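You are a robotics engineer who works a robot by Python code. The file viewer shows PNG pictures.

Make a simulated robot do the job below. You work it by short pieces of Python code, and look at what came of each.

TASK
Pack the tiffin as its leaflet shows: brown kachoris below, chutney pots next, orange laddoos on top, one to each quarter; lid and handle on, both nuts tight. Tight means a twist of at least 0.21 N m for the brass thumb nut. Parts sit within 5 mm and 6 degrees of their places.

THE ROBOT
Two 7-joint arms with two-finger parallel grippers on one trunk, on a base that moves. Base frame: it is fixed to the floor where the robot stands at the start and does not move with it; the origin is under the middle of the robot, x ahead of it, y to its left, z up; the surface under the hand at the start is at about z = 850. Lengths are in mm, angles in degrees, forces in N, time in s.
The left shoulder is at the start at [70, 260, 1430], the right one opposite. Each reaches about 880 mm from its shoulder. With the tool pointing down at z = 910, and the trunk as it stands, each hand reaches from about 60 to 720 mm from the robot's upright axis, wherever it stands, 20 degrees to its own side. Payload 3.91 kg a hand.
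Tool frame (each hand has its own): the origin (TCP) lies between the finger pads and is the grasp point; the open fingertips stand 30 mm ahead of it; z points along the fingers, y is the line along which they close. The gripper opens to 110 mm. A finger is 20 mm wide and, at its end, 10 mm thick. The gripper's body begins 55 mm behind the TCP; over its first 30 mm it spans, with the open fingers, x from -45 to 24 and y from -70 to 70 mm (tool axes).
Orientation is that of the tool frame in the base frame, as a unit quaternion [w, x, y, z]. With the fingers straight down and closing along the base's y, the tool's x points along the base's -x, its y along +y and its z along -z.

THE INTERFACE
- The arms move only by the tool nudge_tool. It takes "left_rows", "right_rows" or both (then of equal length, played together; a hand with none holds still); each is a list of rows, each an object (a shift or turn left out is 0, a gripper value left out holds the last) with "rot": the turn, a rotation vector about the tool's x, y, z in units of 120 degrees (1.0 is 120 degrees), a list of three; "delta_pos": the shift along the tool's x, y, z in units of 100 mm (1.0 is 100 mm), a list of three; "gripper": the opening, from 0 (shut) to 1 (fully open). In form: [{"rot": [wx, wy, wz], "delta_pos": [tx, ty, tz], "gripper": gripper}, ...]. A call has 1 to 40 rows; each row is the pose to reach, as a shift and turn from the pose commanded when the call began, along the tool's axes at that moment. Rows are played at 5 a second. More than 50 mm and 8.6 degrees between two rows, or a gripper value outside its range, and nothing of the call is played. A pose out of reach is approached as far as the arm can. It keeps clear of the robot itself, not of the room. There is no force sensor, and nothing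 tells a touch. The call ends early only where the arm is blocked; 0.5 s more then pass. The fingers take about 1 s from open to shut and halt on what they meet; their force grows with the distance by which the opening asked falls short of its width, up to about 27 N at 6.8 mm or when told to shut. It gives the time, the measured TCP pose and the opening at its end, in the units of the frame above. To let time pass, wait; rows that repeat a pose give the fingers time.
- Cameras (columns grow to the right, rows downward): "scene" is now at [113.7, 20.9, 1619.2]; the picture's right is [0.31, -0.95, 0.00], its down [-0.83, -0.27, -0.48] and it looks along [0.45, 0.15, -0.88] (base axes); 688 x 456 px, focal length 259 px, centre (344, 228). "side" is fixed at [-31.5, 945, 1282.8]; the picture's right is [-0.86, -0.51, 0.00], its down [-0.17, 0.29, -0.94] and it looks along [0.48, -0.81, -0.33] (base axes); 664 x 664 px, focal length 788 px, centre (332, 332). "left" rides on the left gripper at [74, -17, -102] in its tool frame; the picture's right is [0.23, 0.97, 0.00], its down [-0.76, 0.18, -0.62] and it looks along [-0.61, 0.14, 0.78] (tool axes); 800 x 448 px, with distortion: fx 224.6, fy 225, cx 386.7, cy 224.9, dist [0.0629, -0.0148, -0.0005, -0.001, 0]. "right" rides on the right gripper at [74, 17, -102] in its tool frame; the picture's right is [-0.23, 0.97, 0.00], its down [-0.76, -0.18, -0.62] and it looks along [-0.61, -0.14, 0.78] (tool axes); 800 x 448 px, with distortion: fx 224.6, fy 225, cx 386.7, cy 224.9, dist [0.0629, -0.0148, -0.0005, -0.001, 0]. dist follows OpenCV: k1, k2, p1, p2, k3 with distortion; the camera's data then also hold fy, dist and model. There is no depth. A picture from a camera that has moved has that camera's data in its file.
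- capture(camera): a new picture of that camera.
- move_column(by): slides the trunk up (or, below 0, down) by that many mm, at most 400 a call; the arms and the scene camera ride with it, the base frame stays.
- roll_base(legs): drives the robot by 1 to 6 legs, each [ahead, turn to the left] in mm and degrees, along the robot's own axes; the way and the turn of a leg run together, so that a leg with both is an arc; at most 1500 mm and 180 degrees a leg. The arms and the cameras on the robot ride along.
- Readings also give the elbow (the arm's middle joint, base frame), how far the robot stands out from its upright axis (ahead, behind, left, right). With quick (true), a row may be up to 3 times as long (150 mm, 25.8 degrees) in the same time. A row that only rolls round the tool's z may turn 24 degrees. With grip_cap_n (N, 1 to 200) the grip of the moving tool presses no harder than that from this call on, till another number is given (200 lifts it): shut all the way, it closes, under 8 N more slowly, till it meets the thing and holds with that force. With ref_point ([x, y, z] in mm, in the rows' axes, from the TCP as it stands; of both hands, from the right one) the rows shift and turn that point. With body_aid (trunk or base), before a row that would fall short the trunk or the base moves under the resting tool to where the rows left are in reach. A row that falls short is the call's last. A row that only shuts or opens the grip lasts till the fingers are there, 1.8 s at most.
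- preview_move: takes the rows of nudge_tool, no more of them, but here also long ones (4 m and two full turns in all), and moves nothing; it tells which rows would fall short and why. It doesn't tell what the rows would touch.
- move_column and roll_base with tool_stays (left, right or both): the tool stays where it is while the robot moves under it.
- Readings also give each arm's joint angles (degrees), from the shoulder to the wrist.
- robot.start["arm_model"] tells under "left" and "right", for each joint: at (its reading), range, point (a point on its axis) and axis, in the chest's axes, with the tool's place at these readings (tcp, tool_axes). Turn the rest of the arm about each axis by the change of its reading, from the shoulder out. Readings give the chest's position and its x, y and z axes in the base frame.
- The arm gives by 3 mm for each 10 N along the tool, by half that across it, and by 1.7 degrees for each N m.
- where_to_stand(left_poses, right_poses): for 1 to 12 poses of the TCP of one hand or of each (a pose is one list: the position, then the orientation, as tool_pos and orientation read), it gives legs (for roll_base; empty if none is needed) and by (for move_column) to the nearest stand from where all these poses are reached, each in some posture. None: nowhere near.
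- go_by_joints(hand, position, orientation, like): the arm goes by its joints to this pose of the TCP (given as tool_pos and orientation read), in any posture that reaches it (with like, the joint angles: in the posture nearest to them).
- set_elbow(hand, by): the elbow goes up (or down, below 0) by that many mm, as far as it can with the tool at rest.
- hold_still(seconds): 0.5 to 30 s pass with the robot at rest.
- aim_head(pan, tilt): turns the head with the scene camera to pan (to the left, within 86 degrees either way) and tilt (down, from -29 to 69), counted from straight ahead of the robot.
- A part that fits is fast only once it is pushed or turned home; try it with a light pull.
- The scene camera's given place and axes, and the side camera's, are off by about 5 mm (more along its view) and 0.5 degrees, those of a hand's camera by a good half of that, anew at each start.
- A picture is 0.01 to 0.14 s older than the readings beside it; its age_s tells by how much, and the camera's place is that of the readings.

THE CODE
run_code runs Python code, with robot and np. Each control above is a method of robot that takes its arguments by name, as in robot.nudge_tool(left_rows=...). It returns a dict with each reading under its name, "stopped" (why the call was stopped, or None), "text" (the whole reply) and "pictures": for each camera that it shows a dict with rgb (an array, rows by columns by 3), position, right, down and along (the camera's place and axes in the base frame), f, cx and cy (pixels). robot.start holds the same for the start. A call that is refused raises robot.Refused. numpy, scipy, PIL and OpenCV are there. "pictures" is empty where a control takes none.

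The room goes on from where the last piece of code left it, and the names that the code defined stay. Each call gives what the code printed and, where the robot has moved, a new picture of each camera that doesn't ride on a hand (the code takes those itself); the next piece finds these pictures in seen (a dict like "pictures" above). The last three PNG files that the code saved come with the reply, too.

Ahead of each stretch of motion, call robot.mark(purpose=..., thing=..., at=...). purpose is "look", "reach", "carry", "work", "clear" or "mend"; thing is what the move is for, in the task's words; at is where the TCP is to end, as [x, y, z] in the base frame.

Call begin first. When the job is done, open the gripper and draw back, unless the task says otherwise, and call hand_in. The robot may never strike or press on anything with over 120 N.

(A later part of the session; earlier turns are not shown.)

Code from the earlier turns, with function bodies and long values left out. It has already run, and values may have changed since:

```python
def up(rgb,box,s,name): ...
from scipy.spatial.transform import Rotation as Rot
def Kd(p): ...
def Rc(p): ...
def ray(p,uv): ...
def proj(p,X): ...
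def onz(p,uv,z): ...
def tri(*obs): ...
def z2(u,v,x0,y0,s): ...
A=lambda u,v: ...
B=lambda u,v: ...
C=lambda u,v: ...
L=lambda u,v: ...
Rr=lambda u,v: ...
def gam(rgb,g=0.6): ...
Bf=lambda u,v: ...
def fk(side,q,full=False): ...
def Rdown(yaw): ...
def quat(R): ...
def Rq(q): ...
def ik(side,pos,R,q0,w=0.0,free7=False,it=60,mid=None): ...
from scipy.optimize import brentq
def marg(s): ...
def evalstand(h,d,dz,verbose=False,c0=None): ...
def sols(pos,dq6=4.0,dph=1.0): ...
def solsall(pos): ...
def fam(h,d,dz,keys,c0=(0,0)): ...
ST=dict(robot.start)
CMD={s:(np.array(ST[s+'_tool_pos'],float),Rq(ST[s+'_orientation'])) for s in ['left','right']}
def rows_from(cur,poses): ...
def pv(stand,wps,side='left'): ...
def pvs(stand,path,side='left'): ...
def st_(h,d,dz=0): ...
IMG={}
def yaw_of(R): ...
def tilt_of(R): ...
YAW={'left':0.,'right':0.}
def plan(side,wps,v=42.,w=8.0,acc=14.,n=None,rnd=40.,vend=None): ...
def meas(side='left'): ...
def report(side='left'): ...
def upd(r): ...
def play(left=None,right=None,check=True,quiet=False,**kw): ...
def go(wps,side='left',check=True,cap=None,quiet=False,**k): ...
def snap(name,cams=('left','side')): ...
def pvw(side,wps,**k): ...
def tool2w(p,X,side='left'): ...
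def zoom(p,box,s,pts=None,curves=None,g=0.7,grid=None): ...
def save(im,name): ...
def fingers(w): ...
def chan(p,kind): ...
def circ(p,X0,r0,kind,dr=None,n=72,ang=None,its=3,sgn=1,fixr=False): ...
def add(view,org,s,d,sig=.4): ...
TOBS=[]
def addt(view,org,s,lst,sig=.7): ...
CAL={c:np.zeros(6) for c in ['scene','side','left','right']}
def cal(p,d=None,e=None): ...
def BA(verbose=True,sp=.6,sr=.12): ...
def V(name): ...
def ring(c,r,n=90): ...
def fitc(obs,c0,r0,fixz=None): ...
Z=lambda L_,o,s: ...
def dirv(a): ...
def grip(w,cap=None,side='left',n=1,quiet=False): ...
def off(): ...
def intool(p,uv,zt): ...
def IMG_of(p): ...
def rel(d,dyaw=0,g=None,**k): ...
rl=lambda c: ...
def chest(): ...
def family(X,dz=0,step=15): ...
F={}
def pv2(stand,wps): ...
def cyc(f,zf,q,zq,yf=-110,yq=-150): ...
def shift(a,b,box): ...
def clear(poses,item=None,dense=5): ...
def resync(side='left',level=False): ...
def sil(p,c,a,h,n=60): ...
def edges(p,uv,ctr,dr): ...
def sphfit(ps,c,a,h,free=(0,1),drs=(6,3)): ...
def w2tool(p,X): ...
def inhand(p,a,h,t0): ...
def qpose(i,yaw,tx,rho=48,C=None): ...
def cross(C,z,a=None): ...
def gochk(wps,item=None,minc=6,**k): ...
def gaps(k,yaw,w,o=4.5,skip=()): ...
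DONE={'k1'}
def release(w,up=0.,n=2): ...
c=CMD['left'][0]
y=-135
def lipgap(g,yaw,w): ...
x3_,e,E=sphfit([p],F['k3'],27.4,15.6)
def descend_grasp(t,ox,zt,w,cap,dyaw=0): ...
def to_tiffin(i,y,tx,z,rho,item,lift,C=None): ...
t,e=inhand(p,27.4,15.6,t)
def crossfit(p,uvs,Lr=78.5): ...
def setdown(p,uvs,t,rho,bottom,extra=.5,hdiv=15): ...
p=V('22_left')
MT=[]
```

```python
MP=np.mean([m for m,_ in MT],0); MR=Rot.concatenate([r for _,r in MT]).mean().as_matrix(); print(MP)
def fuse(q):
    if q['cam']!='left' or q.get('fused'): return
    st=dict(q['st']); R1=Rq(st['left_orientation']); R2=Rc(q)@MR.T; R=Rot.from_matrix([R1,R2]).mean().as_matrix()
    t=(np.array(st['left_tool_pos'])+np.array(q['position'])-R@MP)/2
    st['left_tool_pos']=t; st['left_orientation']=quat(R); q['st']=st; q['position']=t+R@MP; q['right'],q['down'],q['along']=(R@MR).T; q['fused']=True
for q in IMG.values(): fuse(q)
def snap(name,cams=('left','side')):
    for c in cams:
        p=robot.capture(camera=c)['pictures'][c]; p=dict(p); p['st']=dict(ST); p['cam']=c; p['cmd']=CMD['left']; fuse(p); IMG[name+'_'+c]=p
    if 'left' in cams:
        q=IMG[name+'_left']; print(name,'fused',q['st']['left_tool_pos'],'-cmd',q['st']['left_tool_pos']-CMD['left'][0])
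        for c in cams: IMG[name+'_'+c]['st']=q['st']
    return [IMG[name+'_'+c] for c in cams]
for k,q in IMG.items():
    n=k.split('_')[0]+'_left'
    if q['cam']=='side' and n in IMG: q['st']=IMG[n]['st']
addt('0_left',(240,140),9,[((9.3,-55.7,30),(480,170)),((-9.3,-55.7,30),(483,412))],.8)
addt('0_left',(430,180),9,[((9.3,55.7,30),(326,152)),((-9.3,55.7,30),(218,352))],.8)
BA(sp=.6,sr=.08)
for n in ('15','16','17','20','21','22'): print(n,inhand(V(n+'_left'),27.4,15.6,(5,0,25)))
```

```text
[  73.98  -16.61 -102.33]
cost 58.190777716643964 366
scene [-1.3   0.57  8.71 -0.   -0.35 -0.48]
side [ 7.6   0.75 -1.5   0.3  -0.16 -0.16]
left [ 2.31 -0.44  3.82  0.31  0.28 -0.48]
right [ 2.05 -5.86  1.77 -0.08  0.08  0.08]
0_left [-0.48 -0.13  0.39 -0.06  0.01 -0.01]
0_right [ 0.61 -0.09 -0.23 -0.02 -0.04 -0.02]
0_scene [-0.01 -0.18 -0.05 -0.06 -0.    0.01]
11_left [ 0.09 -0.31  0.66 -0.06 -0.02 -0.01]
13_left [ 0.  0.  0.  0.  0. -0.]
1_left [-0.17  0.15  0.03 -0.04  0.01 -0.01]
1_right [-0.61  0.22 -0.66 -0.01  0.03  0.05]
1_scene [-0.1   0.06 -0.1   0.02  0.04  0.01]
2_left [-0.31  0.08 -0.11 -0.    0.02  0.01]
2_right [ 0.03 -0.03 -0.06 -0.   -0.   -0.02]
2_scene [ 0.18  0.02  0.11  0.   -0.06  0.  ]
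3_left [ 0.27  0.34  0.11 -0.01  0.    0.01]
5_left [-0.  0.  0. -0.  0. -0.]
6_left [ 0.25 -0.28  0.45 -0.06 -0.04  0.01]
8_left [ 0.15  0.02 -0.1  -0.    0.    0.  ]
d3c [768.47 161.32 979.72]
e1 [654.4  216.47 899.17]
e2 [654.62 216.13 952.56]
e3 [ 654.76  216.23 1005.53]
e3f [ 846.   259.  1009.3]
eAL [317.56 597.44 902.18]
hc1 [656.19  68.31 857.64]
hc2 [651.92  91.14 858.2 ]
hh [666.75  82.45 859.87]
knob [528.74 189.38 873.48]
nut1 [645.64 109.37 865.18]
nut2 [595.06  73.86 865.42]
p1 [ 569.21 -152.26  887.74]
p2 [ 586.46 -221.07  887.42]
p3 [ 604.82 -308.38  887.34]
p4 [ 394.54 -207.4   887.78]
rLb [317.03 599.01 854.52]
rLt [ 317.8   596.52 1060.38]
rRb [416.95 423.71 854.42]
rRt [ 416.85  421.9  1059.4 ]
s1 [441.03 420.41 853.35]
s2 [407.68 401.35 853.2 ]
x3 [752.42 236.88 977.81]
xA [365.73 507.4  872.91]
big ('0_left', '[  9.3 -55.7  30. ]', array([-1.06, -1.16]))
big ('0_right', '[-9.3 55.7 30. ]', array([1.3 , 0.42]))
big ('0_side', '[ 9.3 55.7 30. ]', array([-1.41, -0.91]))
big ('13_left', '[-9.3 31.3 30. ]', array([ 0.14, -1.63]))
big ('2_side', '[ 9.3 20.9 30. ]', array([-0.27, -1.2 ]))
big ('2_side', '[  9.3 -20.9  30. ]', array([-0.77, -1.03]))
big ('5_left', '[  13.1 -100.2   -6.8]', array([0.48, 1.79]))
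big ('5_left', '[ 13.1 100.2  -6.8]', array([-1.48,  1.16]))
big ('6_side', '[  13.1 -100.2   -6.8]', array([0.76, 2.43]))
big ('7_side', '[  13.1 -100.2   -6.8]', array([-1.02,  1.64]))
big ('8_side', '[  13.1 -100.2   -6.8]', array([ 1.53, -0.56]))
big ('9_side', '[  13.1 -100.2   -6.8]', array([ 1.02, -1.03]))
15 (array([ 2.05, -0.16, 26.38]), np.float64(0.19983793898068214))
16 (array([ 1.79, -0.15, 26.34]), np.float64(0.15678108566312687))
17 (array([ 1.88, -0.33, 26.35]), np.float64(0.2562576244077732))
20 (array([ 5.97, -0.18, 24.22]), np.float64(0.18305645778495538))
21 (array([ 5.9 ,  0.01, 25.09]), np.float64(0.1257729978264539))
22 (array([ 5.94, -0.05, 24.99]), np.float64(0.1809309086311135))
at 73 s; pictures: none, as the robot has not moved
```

```python
TOBS[:]=[(v,np.array([12.3,X[1],X[2]]) if abs(X[1])>99 else X,uv,s) for v,X,uv,s in TOBS]
BA(False,sp=.6,sr=.08); print(CAL['left'],CAL['side'])
def to_food(k,y,ox,z,w,i,zt=1040):
    c=CMD['left'][0]; y0=YAW['left']; g=F[k]+ox*dirv(y); zt=max(zt,c[2]+45)
    W=[(c[0],c[1],zt,y0)]; r=[40]
    if i==1: W+=[(385,505,zt,y0)]; r+=[30]
    W+=[(520,535,zt,y0+(y-y0)*.1,w),(605,220,(zt+980)/2,y0+(y-y0)*.5)]; r+=[110,150]
    if g[0]<500: W+=[(540,max(g[1]+70,-80),985,y0+(y-y0)*.9)]; r+=[100]
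    W+=[(g[0],g[1],z+45,y),(g[0],g[1],z,y)]; r+=[35]
    gochk(W,rnd=r,v=45,acc=11,vend=8,minc=5)
robot.mark(purpose='clear',thing='second kachori',at=[353,456,1040])
release(59)
l,sd=snap('23'); save(zoom(V('23_left'),(200,20,600,280),3,g=.7),'a.png')
robot.mark(purpose='reach',thing='third kachori',at=[469,-204,890])
to_food('k3',-165,-5.5,930,65,1)
l,sd=snap('24'); p=V('24_left')
x,e,E=sphfit([p],F['k3'],27.4,15.6); print(x,e,w2tool(p,x[:3]))
save(zoom(p,(200,40,600,290),3,E[0],g=.7),'b.png')
save(zoom(V('24_side'),(70,440,310,664),4,g=.6),'c.png')
```

```text
[ 2.29 -0.3   4.1   0.36  0.29 -0.5 ] [ 8.83  0.72 -1.68  0.29 -0.22 -0.15]
left t 74.0 pos [353.2 455.5 902.4] yaw -105.44 tilt [ 0.16 -0.02] w 58.7 | meas-cmd [ 0.3   1.17 -0.94] [ 0.16 -0.02  0.06] | q [93.6, 136.0, -146.6, 106.4, -37.4, -15.9, -15.1] stopped None
23 fused [353.26 455.3  902.35] -cmd [ 0.36  0.97 -0.99]
rows 29 rod clearance (np.float64(6.4), 'rail', 4)
left t 80.2 pos [ 474.9 -200.9  927.2] yaw -164.83 tilt [ 0.24 -0.08] w 64.6 | meas-cmd [ 0.78  1.34 -2.8 ] [ 0.24 -0.08  0.17] | q [74.6, 16.7, -110.6, 98.0, -67.3, -18.0, 41.8] stopped None
24 fused [ 474.69 -201.29  927.12] -cmd [ 0.58  0.95 -2.88]
[ 468.79 -203.71  866.56   27.4    15.6 ] 0.26907202776151173 [-6.49  1.   60.54]
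at 80 s; pictures: scene, side, a.png, b.png, c.png
```

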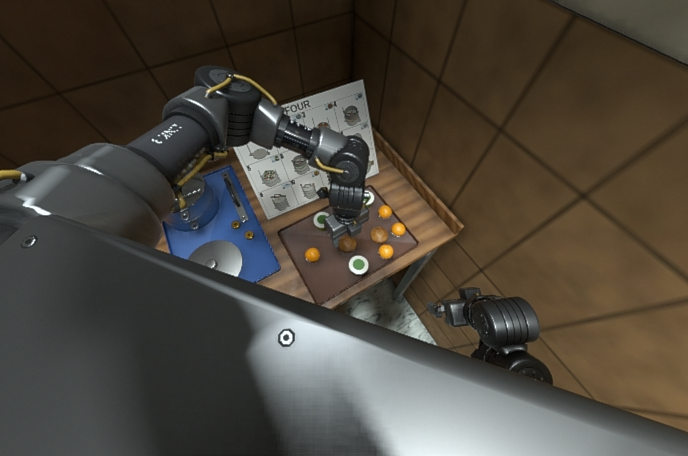

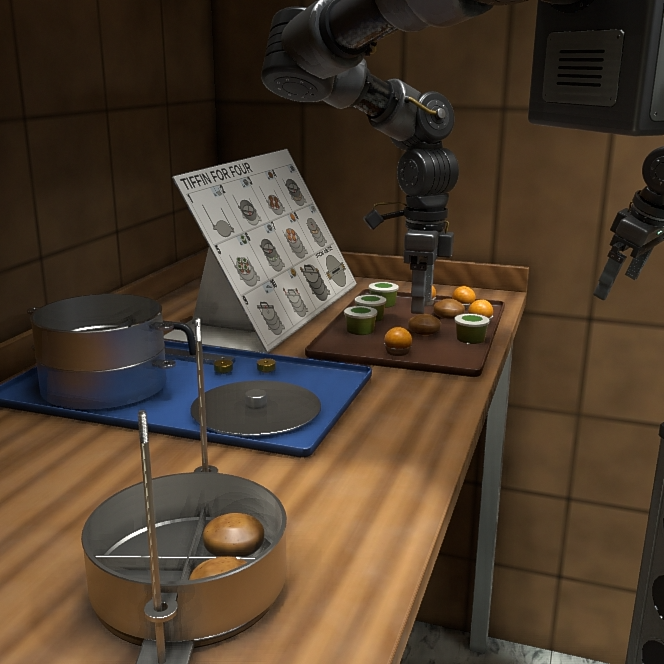

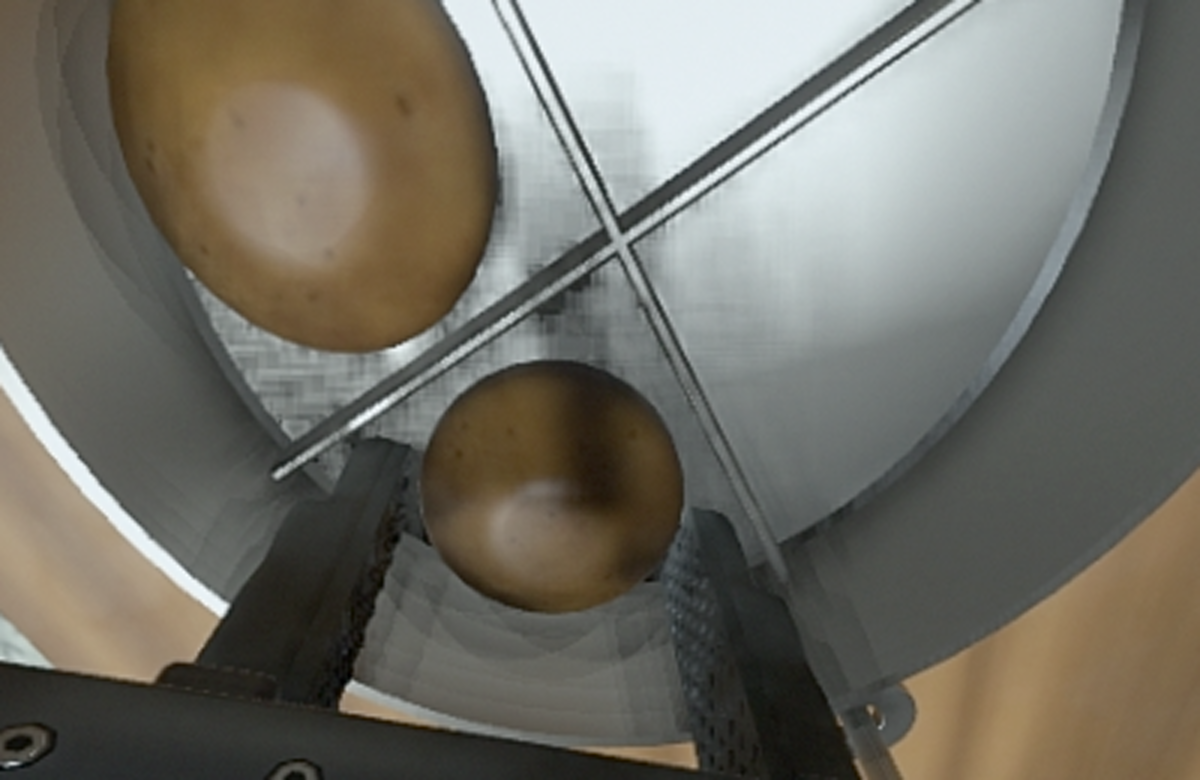

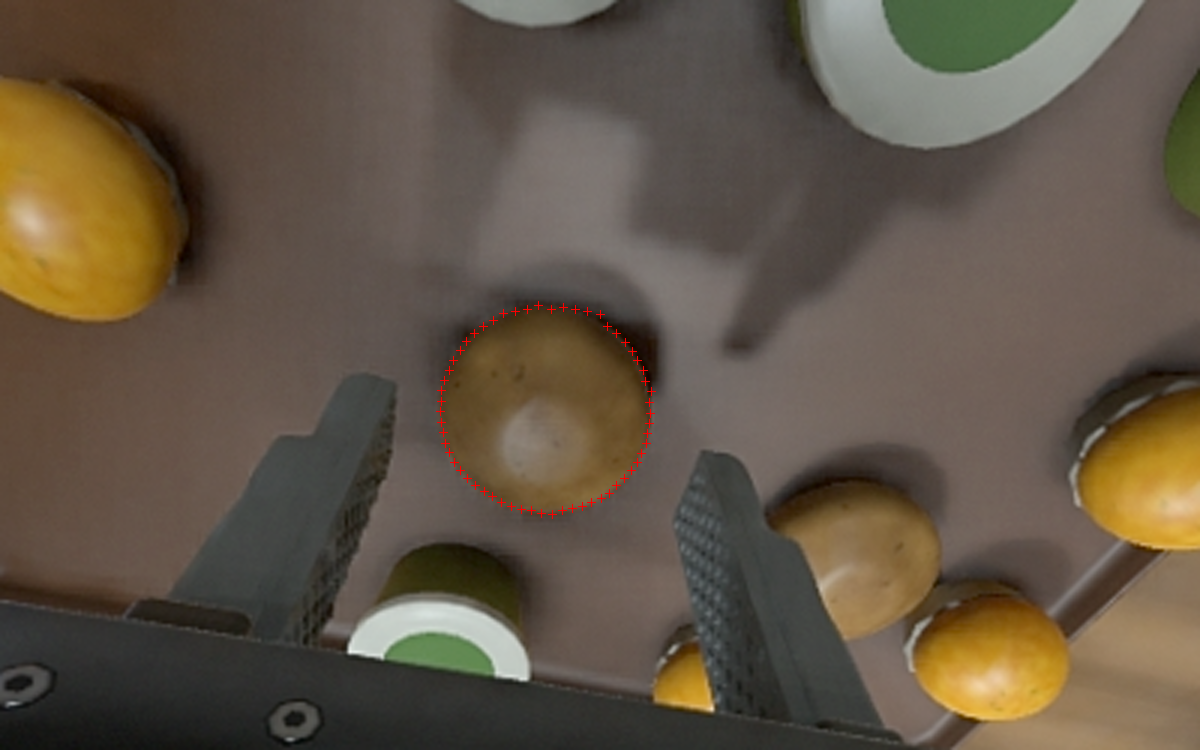

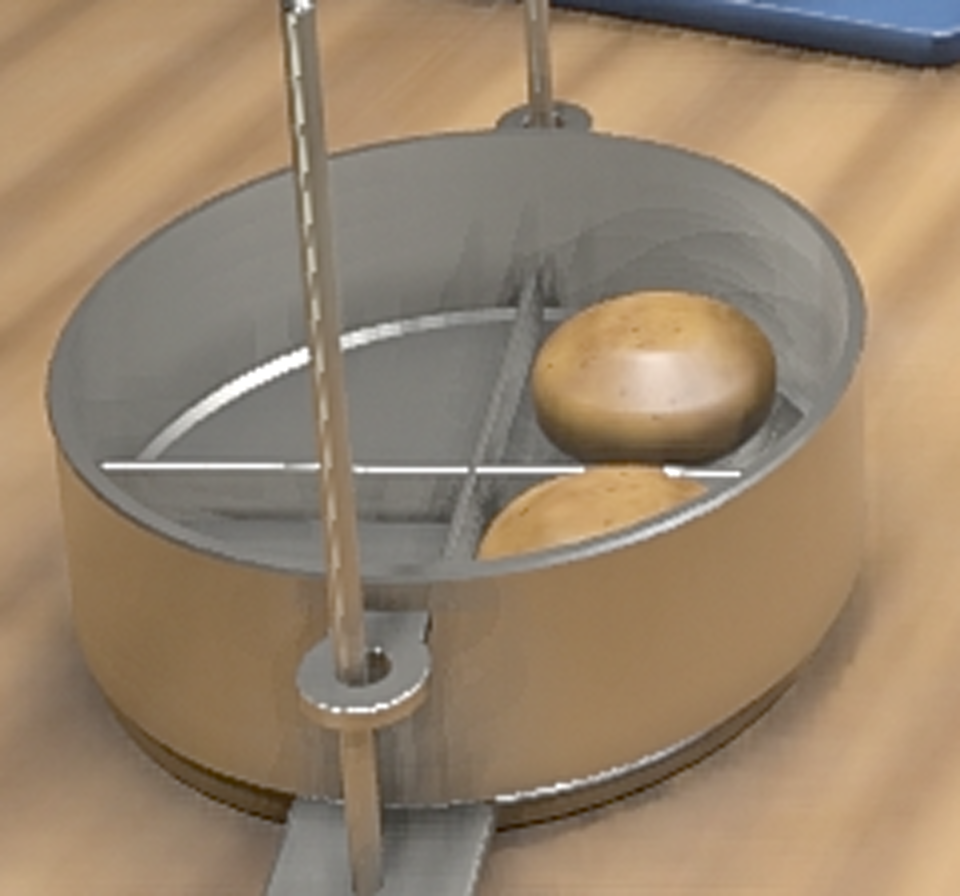

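```python
F['k3']=x[:3].copy()
print('k4',sphfit([p],F['k4'],27.4,15.6)[:2],F['k4'])
for k in ('l1','l2','l3'): print(k,sphfit([p],F[k],20.5,18)[:2],F[k])
TC=np.array([367.2,509.4,0])
descend_grasp(w2tool(p,F['k3']),-5.5,24.5,65,7)
l,=snap('25',('left',)); t,e=inhand(V('25_left'),27.4,15.6,(-5.5,0,24.5)); print(t,e)
assert 52<ST['left_gripper_width']<57
DONE.add('k3')
robot.mark(purpose='carry',thing='third kachori to its quarter',at=[419,495,903])
to_tiffin(2,-195.5,t[0],920,46.5,56,975)
l,sd=snap('26'); p=V('26_left'); t,e=inhand(p,27.4,15.6,t); print(t,e)
save(zoom(p,(200,60,600,320),3,g=.7),'a.png')
```

```text
k4 (array([ 467.79, -305.  ,  865.49,   27.4 ,   15.6 ]), np.float64(0.37578715150123543)) [ 470.73 -308.93  865.49]
l1 (array([464.55, -96.49, 874.24,  20.5 ,  18.  ]), np.float64(0.4818502724726059)) [465.9  -95.82 874.24]
l2 (array([ 535.81, -349.46,  874.78,   20.5 ,   18.  ]), np.float64(0.18295447882488602)) [ 537.99 -352.74  874.78]
l3 (array([ 466.13, -362.61,  875.17,   20.5 ,   18.  ]), np.float64(0.2923759052190711)) [ 466.78 -370.31  875.17]
left t 81.9 pos [ 475.1 -202.5  892.2] yaw -164.83 tilt [0.23 0.03] w 64.6 | meas-cmd [ 1.68  0.96 -1.76] [0.23 0.03 0.17] | q [70.8, 15.8, -111.8, 92.4, -63.7, -19.6, 37.2] stopped None
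left t 83.3 pos [ 475.1 -202.7  892.1] yaw -164.83 tilt [0.23 0.03] w 53.9 | meas-cmd [ 1.68  0.76 -1.86] [0.23 0.03 0.17] | q [70.7, 15.7, -111.8, 92.4, -63.7, -19.6, 37.1] stopped None
25 fused [ 475.   -202.13  892.01] -cmd [ 1.58  1.33 -1.95]
[-5.95 -0.11 24.71] 0.19395889452777304
rows 30 rod clearance (np.float64(6.9), 'rail', 24)
left t 89.8 pos [418.7 497.  919.7] yaw 164.83 tilt [ 0.1  -0.13] w 53.9 | meas-cmd [ 0.96  1.62 -0.3 ] [ 0.1  -0.13  0.33] | q [98.0, 132.7, -136.6, 96.1, -49.9, -9.5, -106.6] stopped None
26 fused [419.21 496.99 919.42] -cmd [ 1.47  1.61 -0.58]
[-7.21  0.17 25.94] 0.32076821424199764
at 90 s; pictures: scene, side, a.png
```

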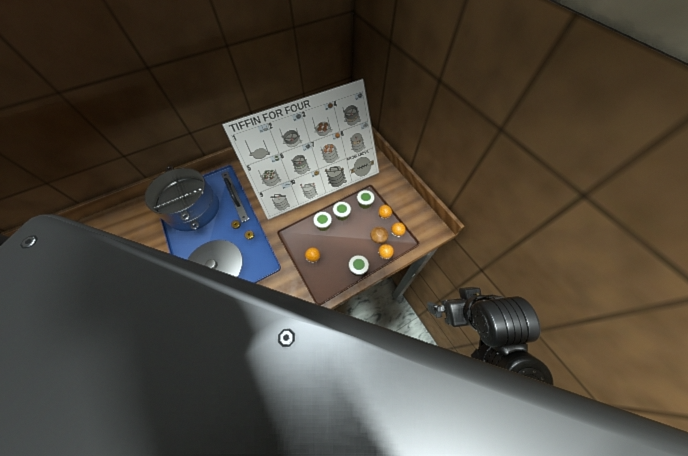

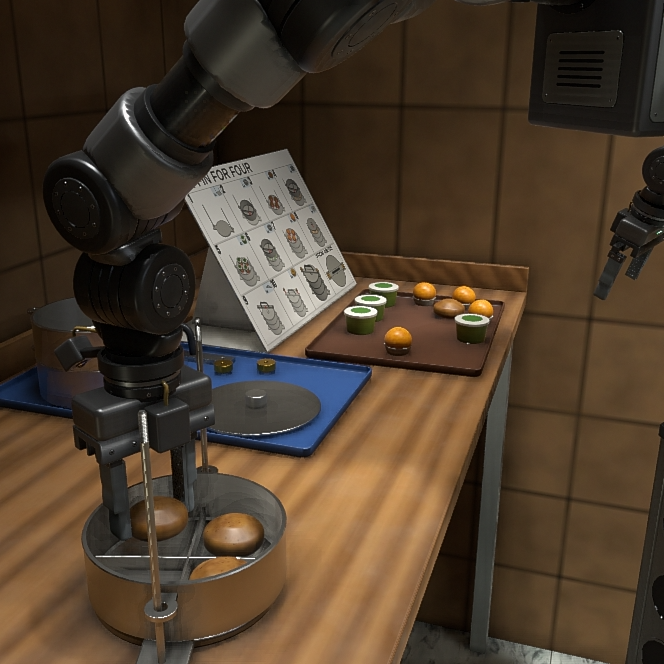

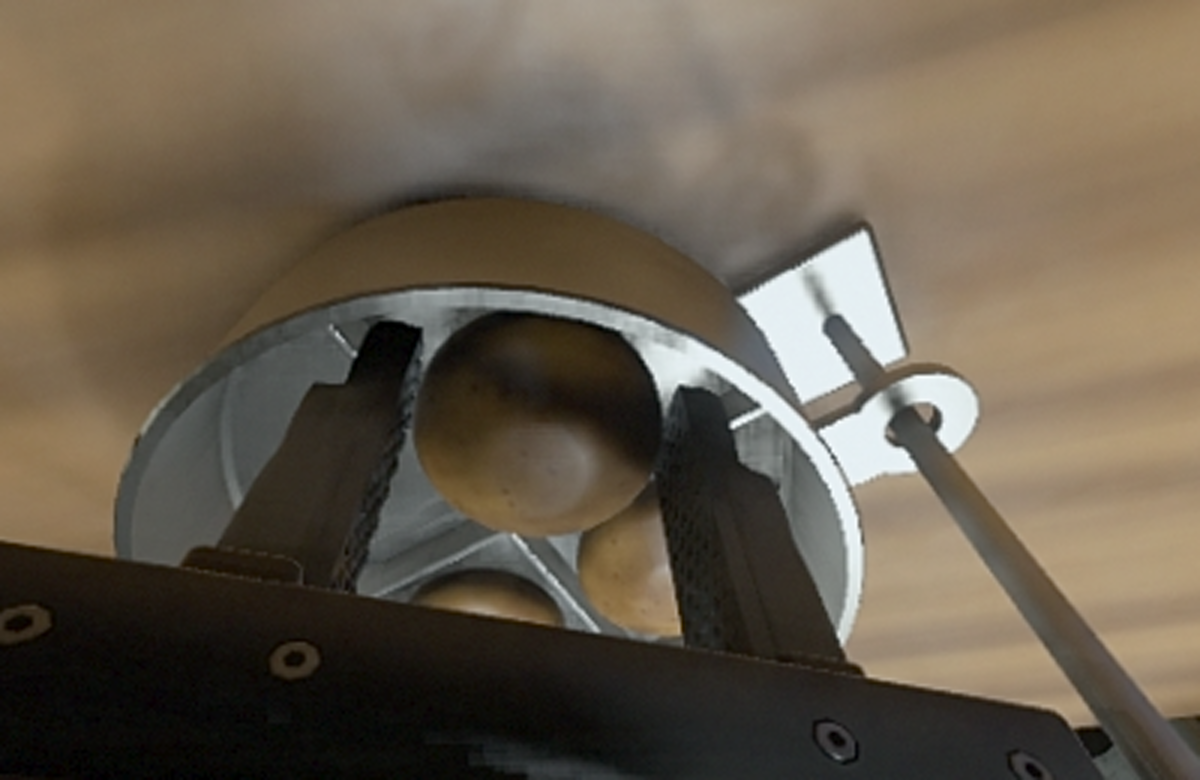

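```python
add('26_left',(200,60),3,{'rRb':(836,328),'s1':(865,226)},.7)
setdown(p,Z([(511,533),(331,326),(762,411)],(200,60),3),(-6,0),49,24.8+15.6,extra=1.2)
l,sd=snap('27'); p=V('27_left')
save(zoom(p,(200,60,600,320),3,g=.7),'a.png');save(zoom(V('27_side'),(70,440,310,664),4,g=.6),'c.png')
```

```text
cross in tool [-62.41   3.13  54.28] bisector [ 1.   -0.01  0.  ] world [358.19 510.45 865.13] shift [-7.41  2.83] down 30.076432717557385
left t 91.5 pos [411.6 495.9 905.8] yaw 164.37 tilt [-0.41  0.4 ] w 53.2 | meas-cmd [ 1.76  1.26 15.88] [-0.41  0.4  -0.13] | q [100.2, 132.3, -140.1, 93.3, -48.3, -8.5, -108.6] stopped None
27 fused [411.33 496.17 906.  ] -cmd [ 1.49  1.53 16.08]
at 91 s; pictures: scene, side, a.png, c.png
```

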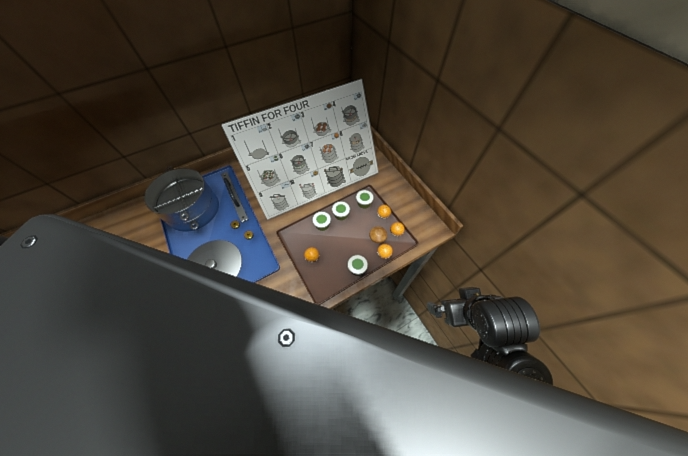

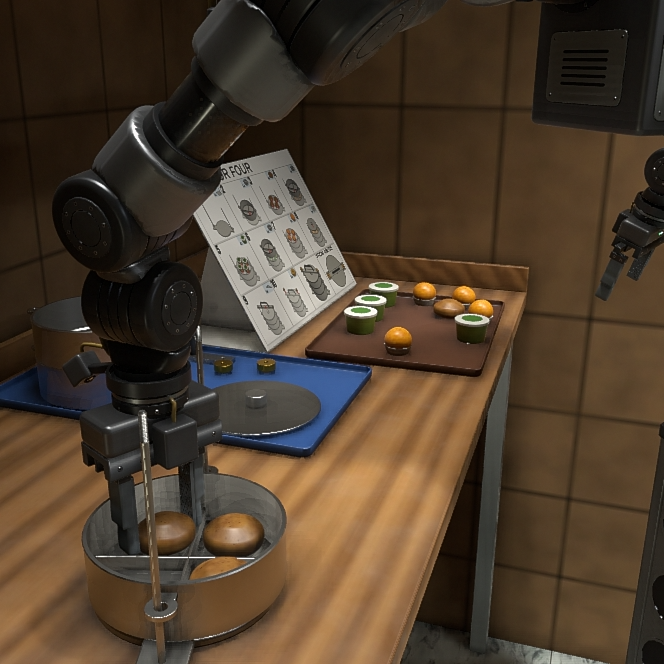

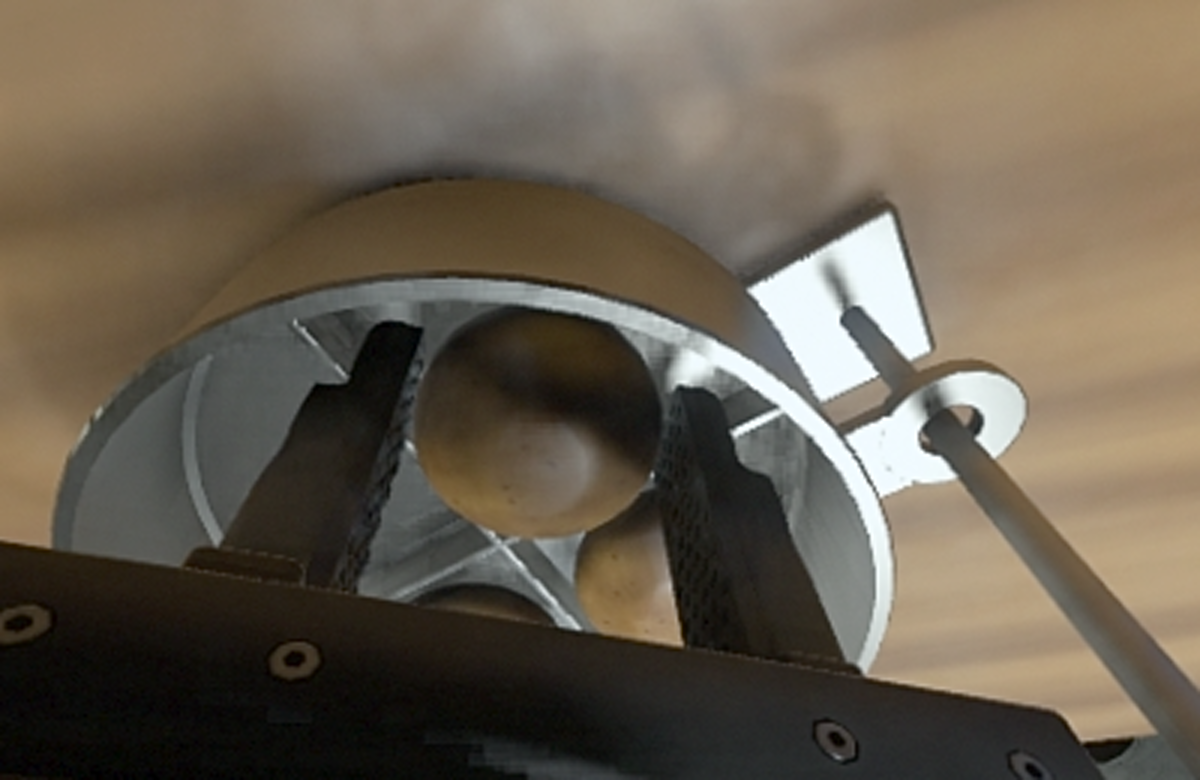

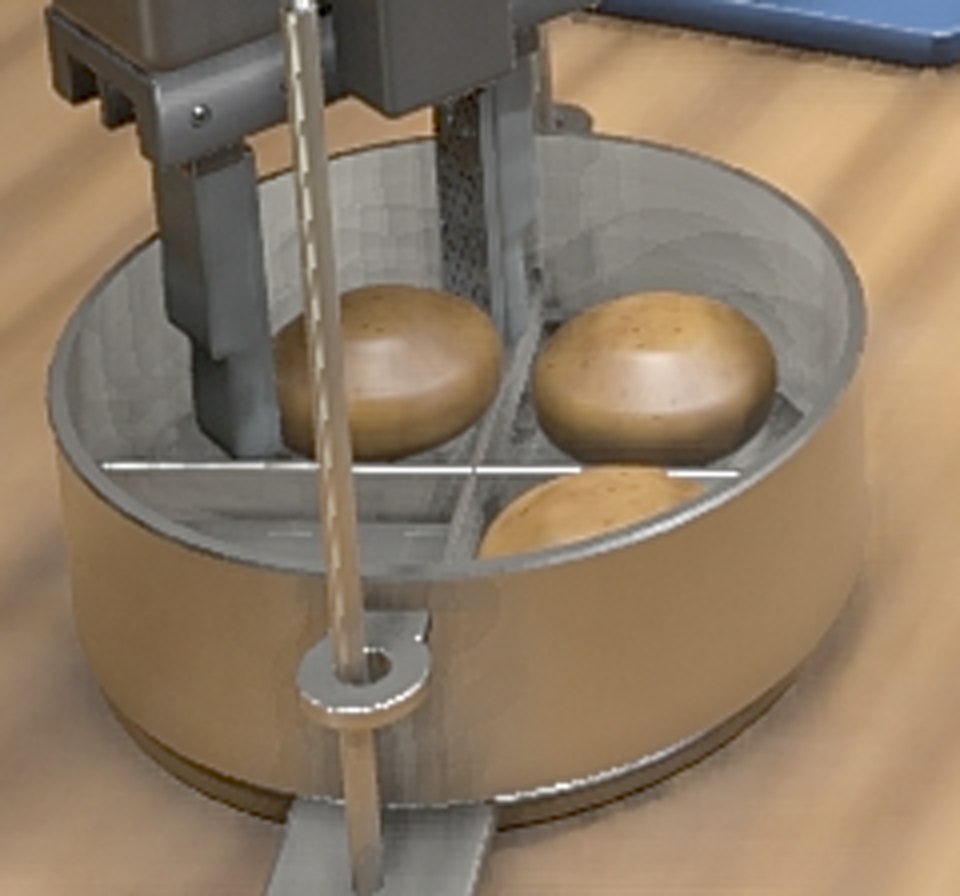

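```python
X=onz(p,z2(500,541,200,60,3),878.5); print('cross',X,w2tool(p,X))
t,e=inhand(p,27.4,15.6,(-6,0,24.8)); print(t,e)
want=X+49*dirv(344.5); now=tool2w(p,(-6,0,25))[0]; d=(want-now)*[1,1,0]; print(d)
assert np.linalg.norm(d)<10
robot.mark(purpose='mend',thing='third kachori: fingertip off the divider, then down',at=[417,495,903])
c=CMD['left'][0].copy(); y=YAW['left']
try:
    go([(c[0],c[1],911,y),(c[0]+d[0],c[1]+d[1],911,y),(c[0]+d[0],c[1]+d[1],903.3,y)],v=9,acc=9,vend=2.5,rnd=2)
except RuntimeError as ex: print(ex); resync()
l,sd=snap('28'); p=V('28_left')
save(zoom(p,(200,60,600,320),3,g=.7),'a.png');save(zoom(V('28_side'),(70,440,310,664),4,g=.6),'c.png')
```

```text
cross [370.95 509.25 878.5 ] [-42.3   -2.    27.65]
[-6.18 -0.03 24.1 ] 0.3915052106979733
[12.77 -1.46 -0.  ]
Traceback (most recent call last):
  File "code65", line 5, in <module>
    assert np.linalg.norm(d)<10
           ^^^^^^^^^^^^^^^^^^^^
AssertionError
at 91 s; pictures: none, as the robot has not moved
```

```python
for z in (875,877,879): print(z,onz(p,z2(500,541,200,60,3),z),onz(V('26_left'),z2(511,535,200,60,3),z))
d=np.array([10,-1.6,0])
robot.mark(purpose='mend',thing='third kachori: fingertip off the divider, then down',at=[421,494,903])
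c=CMD['left'][0].copy(); y=YAW['left']
try:
    go([(c[0],c[1],912,y),(c[0]+d[0],c[1]+d[1],912,y),(c[0]+d[0],c[1]+d[1],903.3,y)],v=9,acc=9,vend=2.5,rnd=2)
except RuntimeError as ex: print(ex); resync()
l,sd=snap('28'); p=V('28_left')
save(zoom(p,(200,60,600,320),3,g=.7),'a.png');save(zoom(V('28_side'),(70,440,310,664),4,g=.6),'c.png')
```

```text
875 [367.78 509.76 875.  ] [366.09 509.27 875.  ]
877 [369.59 509.47 877.  ] [367.85 509.02 877.  ]
879 [371.41 509.17 879.  ] [369.61 508.76 879.  ]
left t 93.3 pos [421.3 494.1 903.2] yaw 164.49 tilt [ 0.34 -0.05] w 53.8 | meas-cmd [ 1.46  1.06 -0.1 ] [ 0.34 -0.05 -0.01] | q [101.5, 132.3, -140.4, 93.9, -48.5, -10.7, -108.0] stopped None
28 fused [420.85 494.98 902.95] -cmd [ 1.01  1.94 -0.35]
at 93 s; pictures: scene, side, a.png, c.png
```

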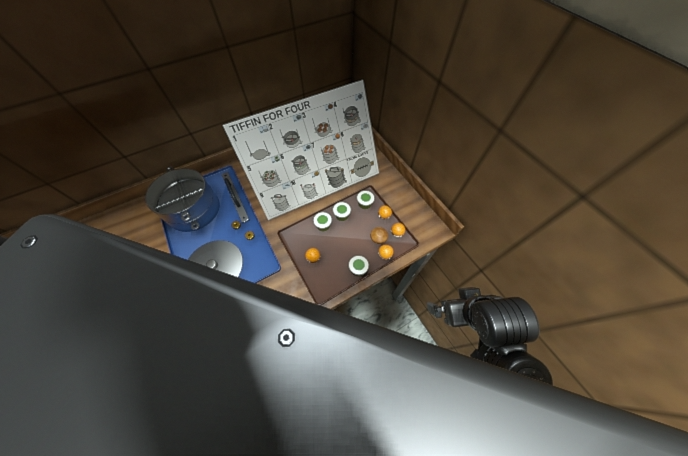

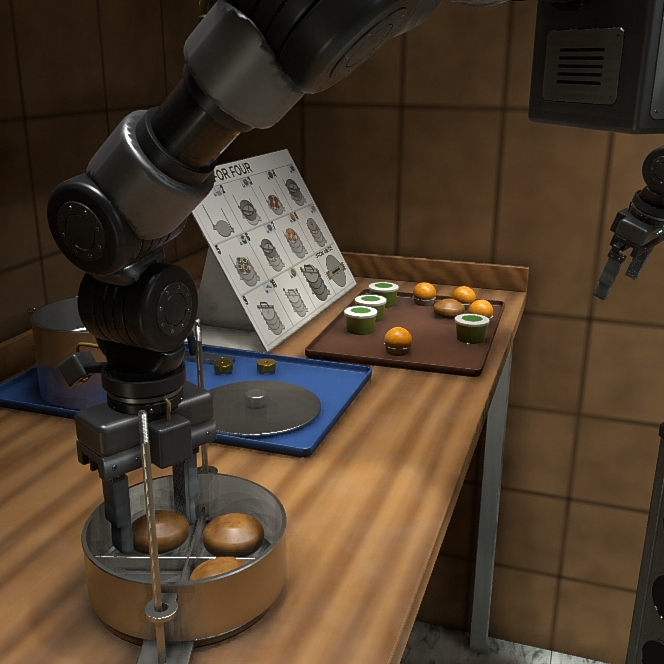

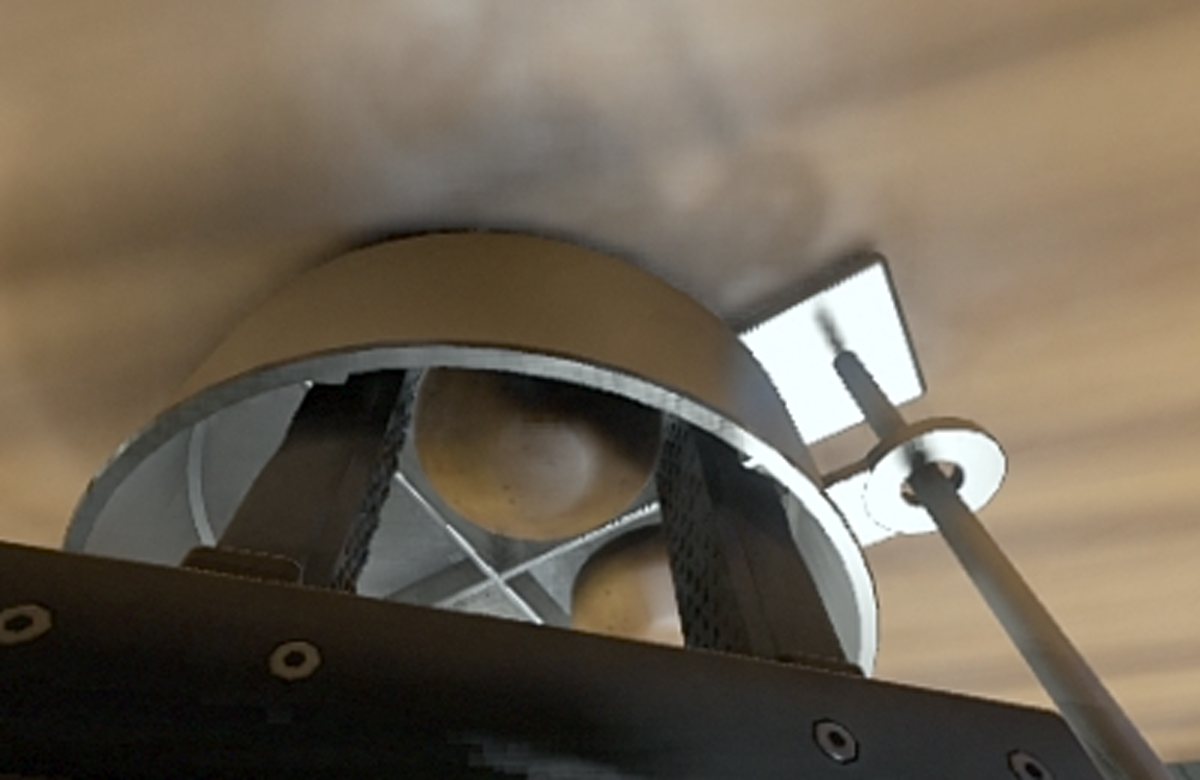

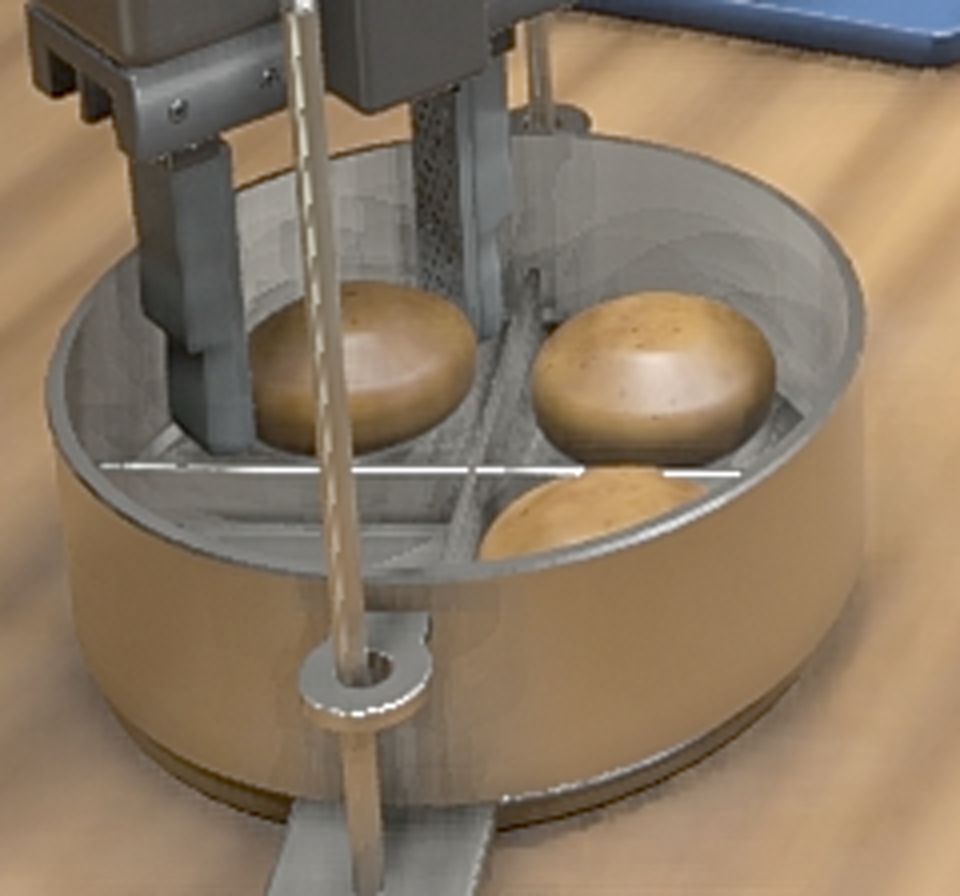

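```python
F['k4'][:2]=[468.5,-306];F['l3'][:2]=[466,-366];F['l2'][:2]=[536,-350];F['l1'][:2]=[464.6,-96.3];F['l4'][:2]=[407.5,-302.5]
G=[(gaps('k4',y_,61,-5.5,DONE),y_) for y_ in range(-170,-30,5)]; print(sorted(G)[::-1][:6])
robot.mark(purpose='clear',thing='third kachori',at=[421,494,1040])
release(59)
robot.mark(purpose='reach',thing='fourth kachori',at=[468,-306,890])
to_food('k4',-138,-5.5,935,62,2)
l,sd=snap('29'); p=V('29_left')
x,e,E=sphfit([p],F['k4'],27.4,15.6); print(x,e,w2tool(p,x[:3])); F['k4']=x[:3].copy(); EE=[E[0]]
for k in ('l2','l3','l4'):
    x,e,E=sphfit([p],F[k],20.5,18); print(k,x,e); EE.append(E[0])
save(zoom(p,(200,40,600,290),3,np.vstack(EE),g=.7),'b.png')
save(zoom(V('29_side'),(70,440,310,664),4,g=.6),'c.png')
```

```text
[((np.float64(14.3), 'l4'), -135), ((np.float64(13.5), 'l2'), -140), ((np.float64(10.7), 'l4'), -130), ((np.float64(10.5), 'l3'), -40), ((np.float64(10.4), 'l3'), -145), ((np.float64(8.1), 'l4'), -45)]
left t 93.9 pos [421.6 494.3 903.2] yaw 164.60 tilt [ 0.2  -0.26] w 58.6 | meas-cmd [ 1.76  1.26 -0.1 ] [ 0.2  -0.26  0.1 ] | q [101.5, 132.2, -140.4, 93.6, -48.5, -10.3, -108.1] stopped None
rows 29 rod clearance (np.float64(5.1), 'wrist', 1)
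left t 100.2 pos [ 473.1 -300.5  932.5] yaw -137.91 tilt [0.02 0.26] w 61.5 | meas-cmd [ 0.51  1.82 -2.5 ] [0.02 0.26 0.09] | q [77.1, 2.9, -111.7, 77.9, -65.5, -7.9, 64.1] stopped None
29 fused [ 472.48 -300.41  932.19] -cmd [-0.11  1.91 -2.81]
[ 466.95 -306.66  865.49   27.4    15.6 ] 0.1718659456885181 [-8.15  1.11 66.71]
l2 [ 535.44 -351.09  874.78   20.5    18.  ] 0.2333409823545285
l3 [ 465.68 -365.13  875.17   20.5    18.  ] 0.19893787759731296
l4 [ 409.77 -302.92  875.15   20.5    18.  ] 0.5803120345210644
at 100 s; pictures: scene, side, b.png, c.png
```

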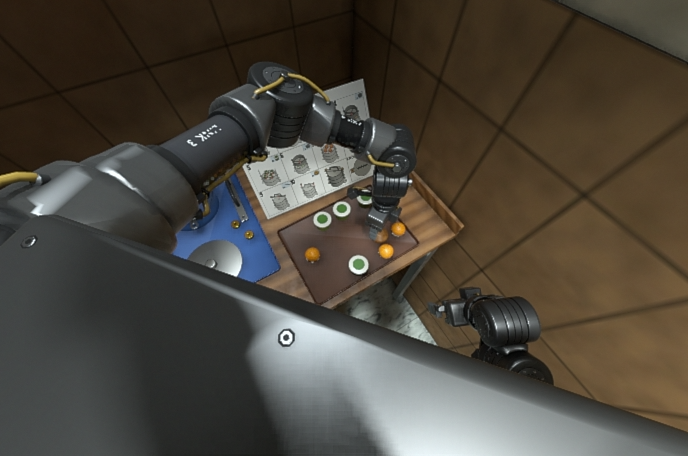

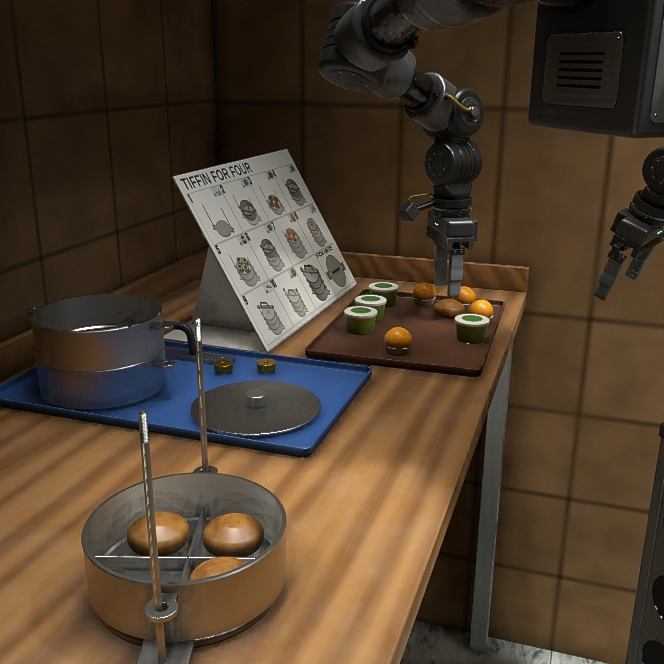

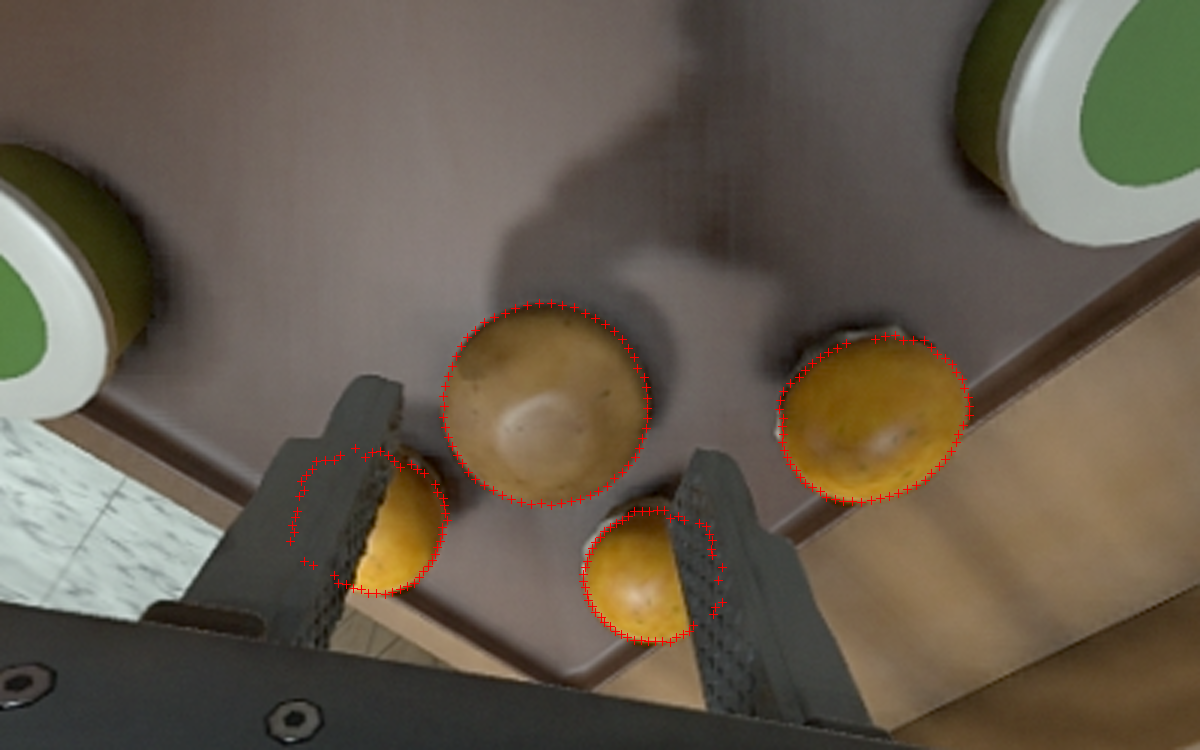

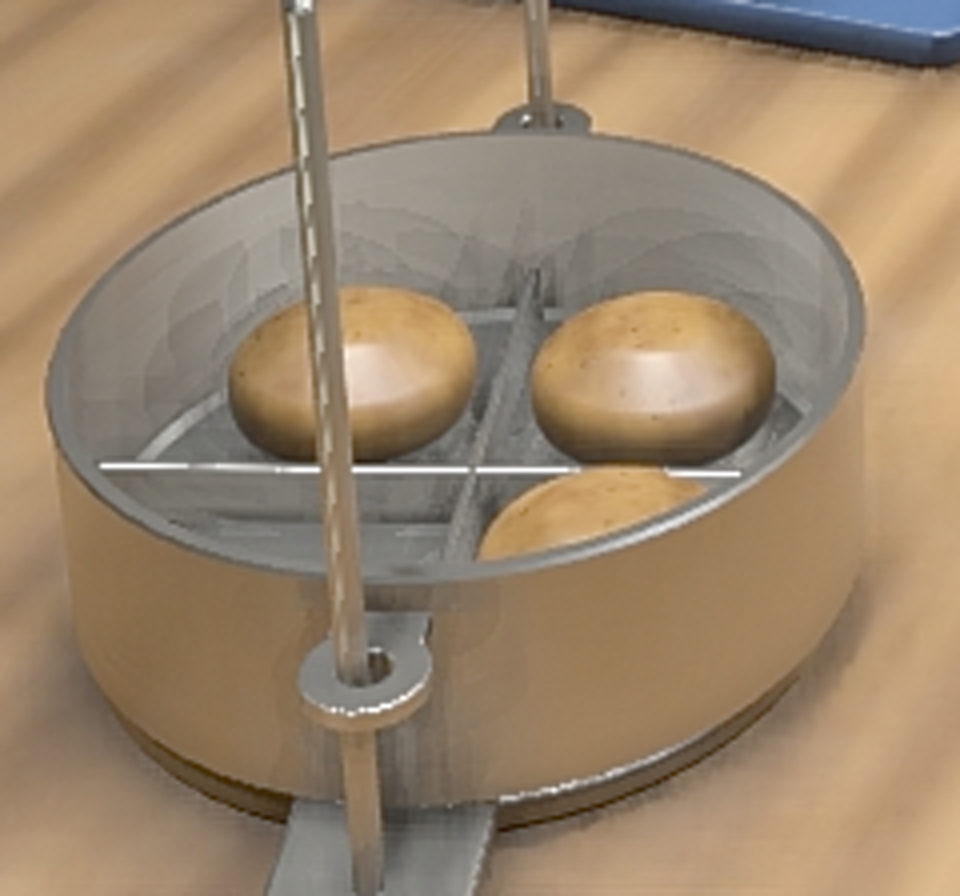

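```python
F['l2'][:2]=[535.4,-351.1];F['l3'][:2]=[465.7,-365.1]
CMD['left']=(CMD['left'][0]+[.8,1.4,-.8],CMD['left'][1])
print(gaps('k4',-138,62,-5.5,DONE))
descend_grasp(w2tool(p,F['k4']),-5.5,24.5,62,7)
l,=snap('30',('left',)); t,e=inhand(V('30_left'),27.4,15.6,(-5.5,0,24.5)); print(t,e)
assert 52<ST['left_gripper_width']<57
DONE.add('k4'); TC=np.array([367.4,509.3,0])
robot.mark(purpose='carry',thing='fourth kachori to its quarter',at=[382,562,902])
to_tiffin(3,-105.5,t[0],917,47.5,56,975)
l,sd=snap('31'); p=V('31_left'); print(inhand(p,27.4,15.6,t))
save(zoom(p,(200,60,600,320),3,None,[proj(p,cross(TC,876.5))],g=.7),'a.png')
```

```text
(np.float64(13.5), 'l3')
left t 101.9 pos [ 471.7 -305.7  890.7] yaw -138.06 tilt [0.02 0.25] w 61.5 | meas-cmd [-0.46 -2.18 -1.29] [ 0.02  0.25 -0.06] | q [72.7, 0.8, -113.8, 70.3, -61.8, -8.4, 59.4] stopped None
left t 102.9 pos [ 471.9 -305.7  890.5] yaw -138.06 tilt [0.02 0.25] w 53.5 | meas-cmd [-0.26 -2.18 -1.49] [ 0.02  0.25 -0.06] | q [72.7, 0.7, -113.8, 70.2, -61.8, -8.4, 59.3] stopped None
30 fused [ 472.86 -305.42  889.92] -cmd [ 0.7  -1.9  -2.06]
[-4.98 -0.29 23.48] 0.15824266908362716
rows 33 rod clearance (np.float64(8.8), 'rail', 27)
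left t 110.0 pos [381.3 559.6 918.6] yaw -105.85 tilt [ 0.07 -0.09] w 53.8 | meas-cmd [-0.12 -0.27  1.6 ] [ 0.07 -0.09 -0.35] | q [99.5, 138.0, -133.7, 84.6, -52.1, -3.8, -31.3] stopped None
31 fused [381.3  559.07 918.01] -cmd [-0.12 -0.79  1.01]
(array([-5.4 , -0.18, 23.86]), np.float64(0.25947981282548227))
at 110 s; pictures: scene, side, a.png
```

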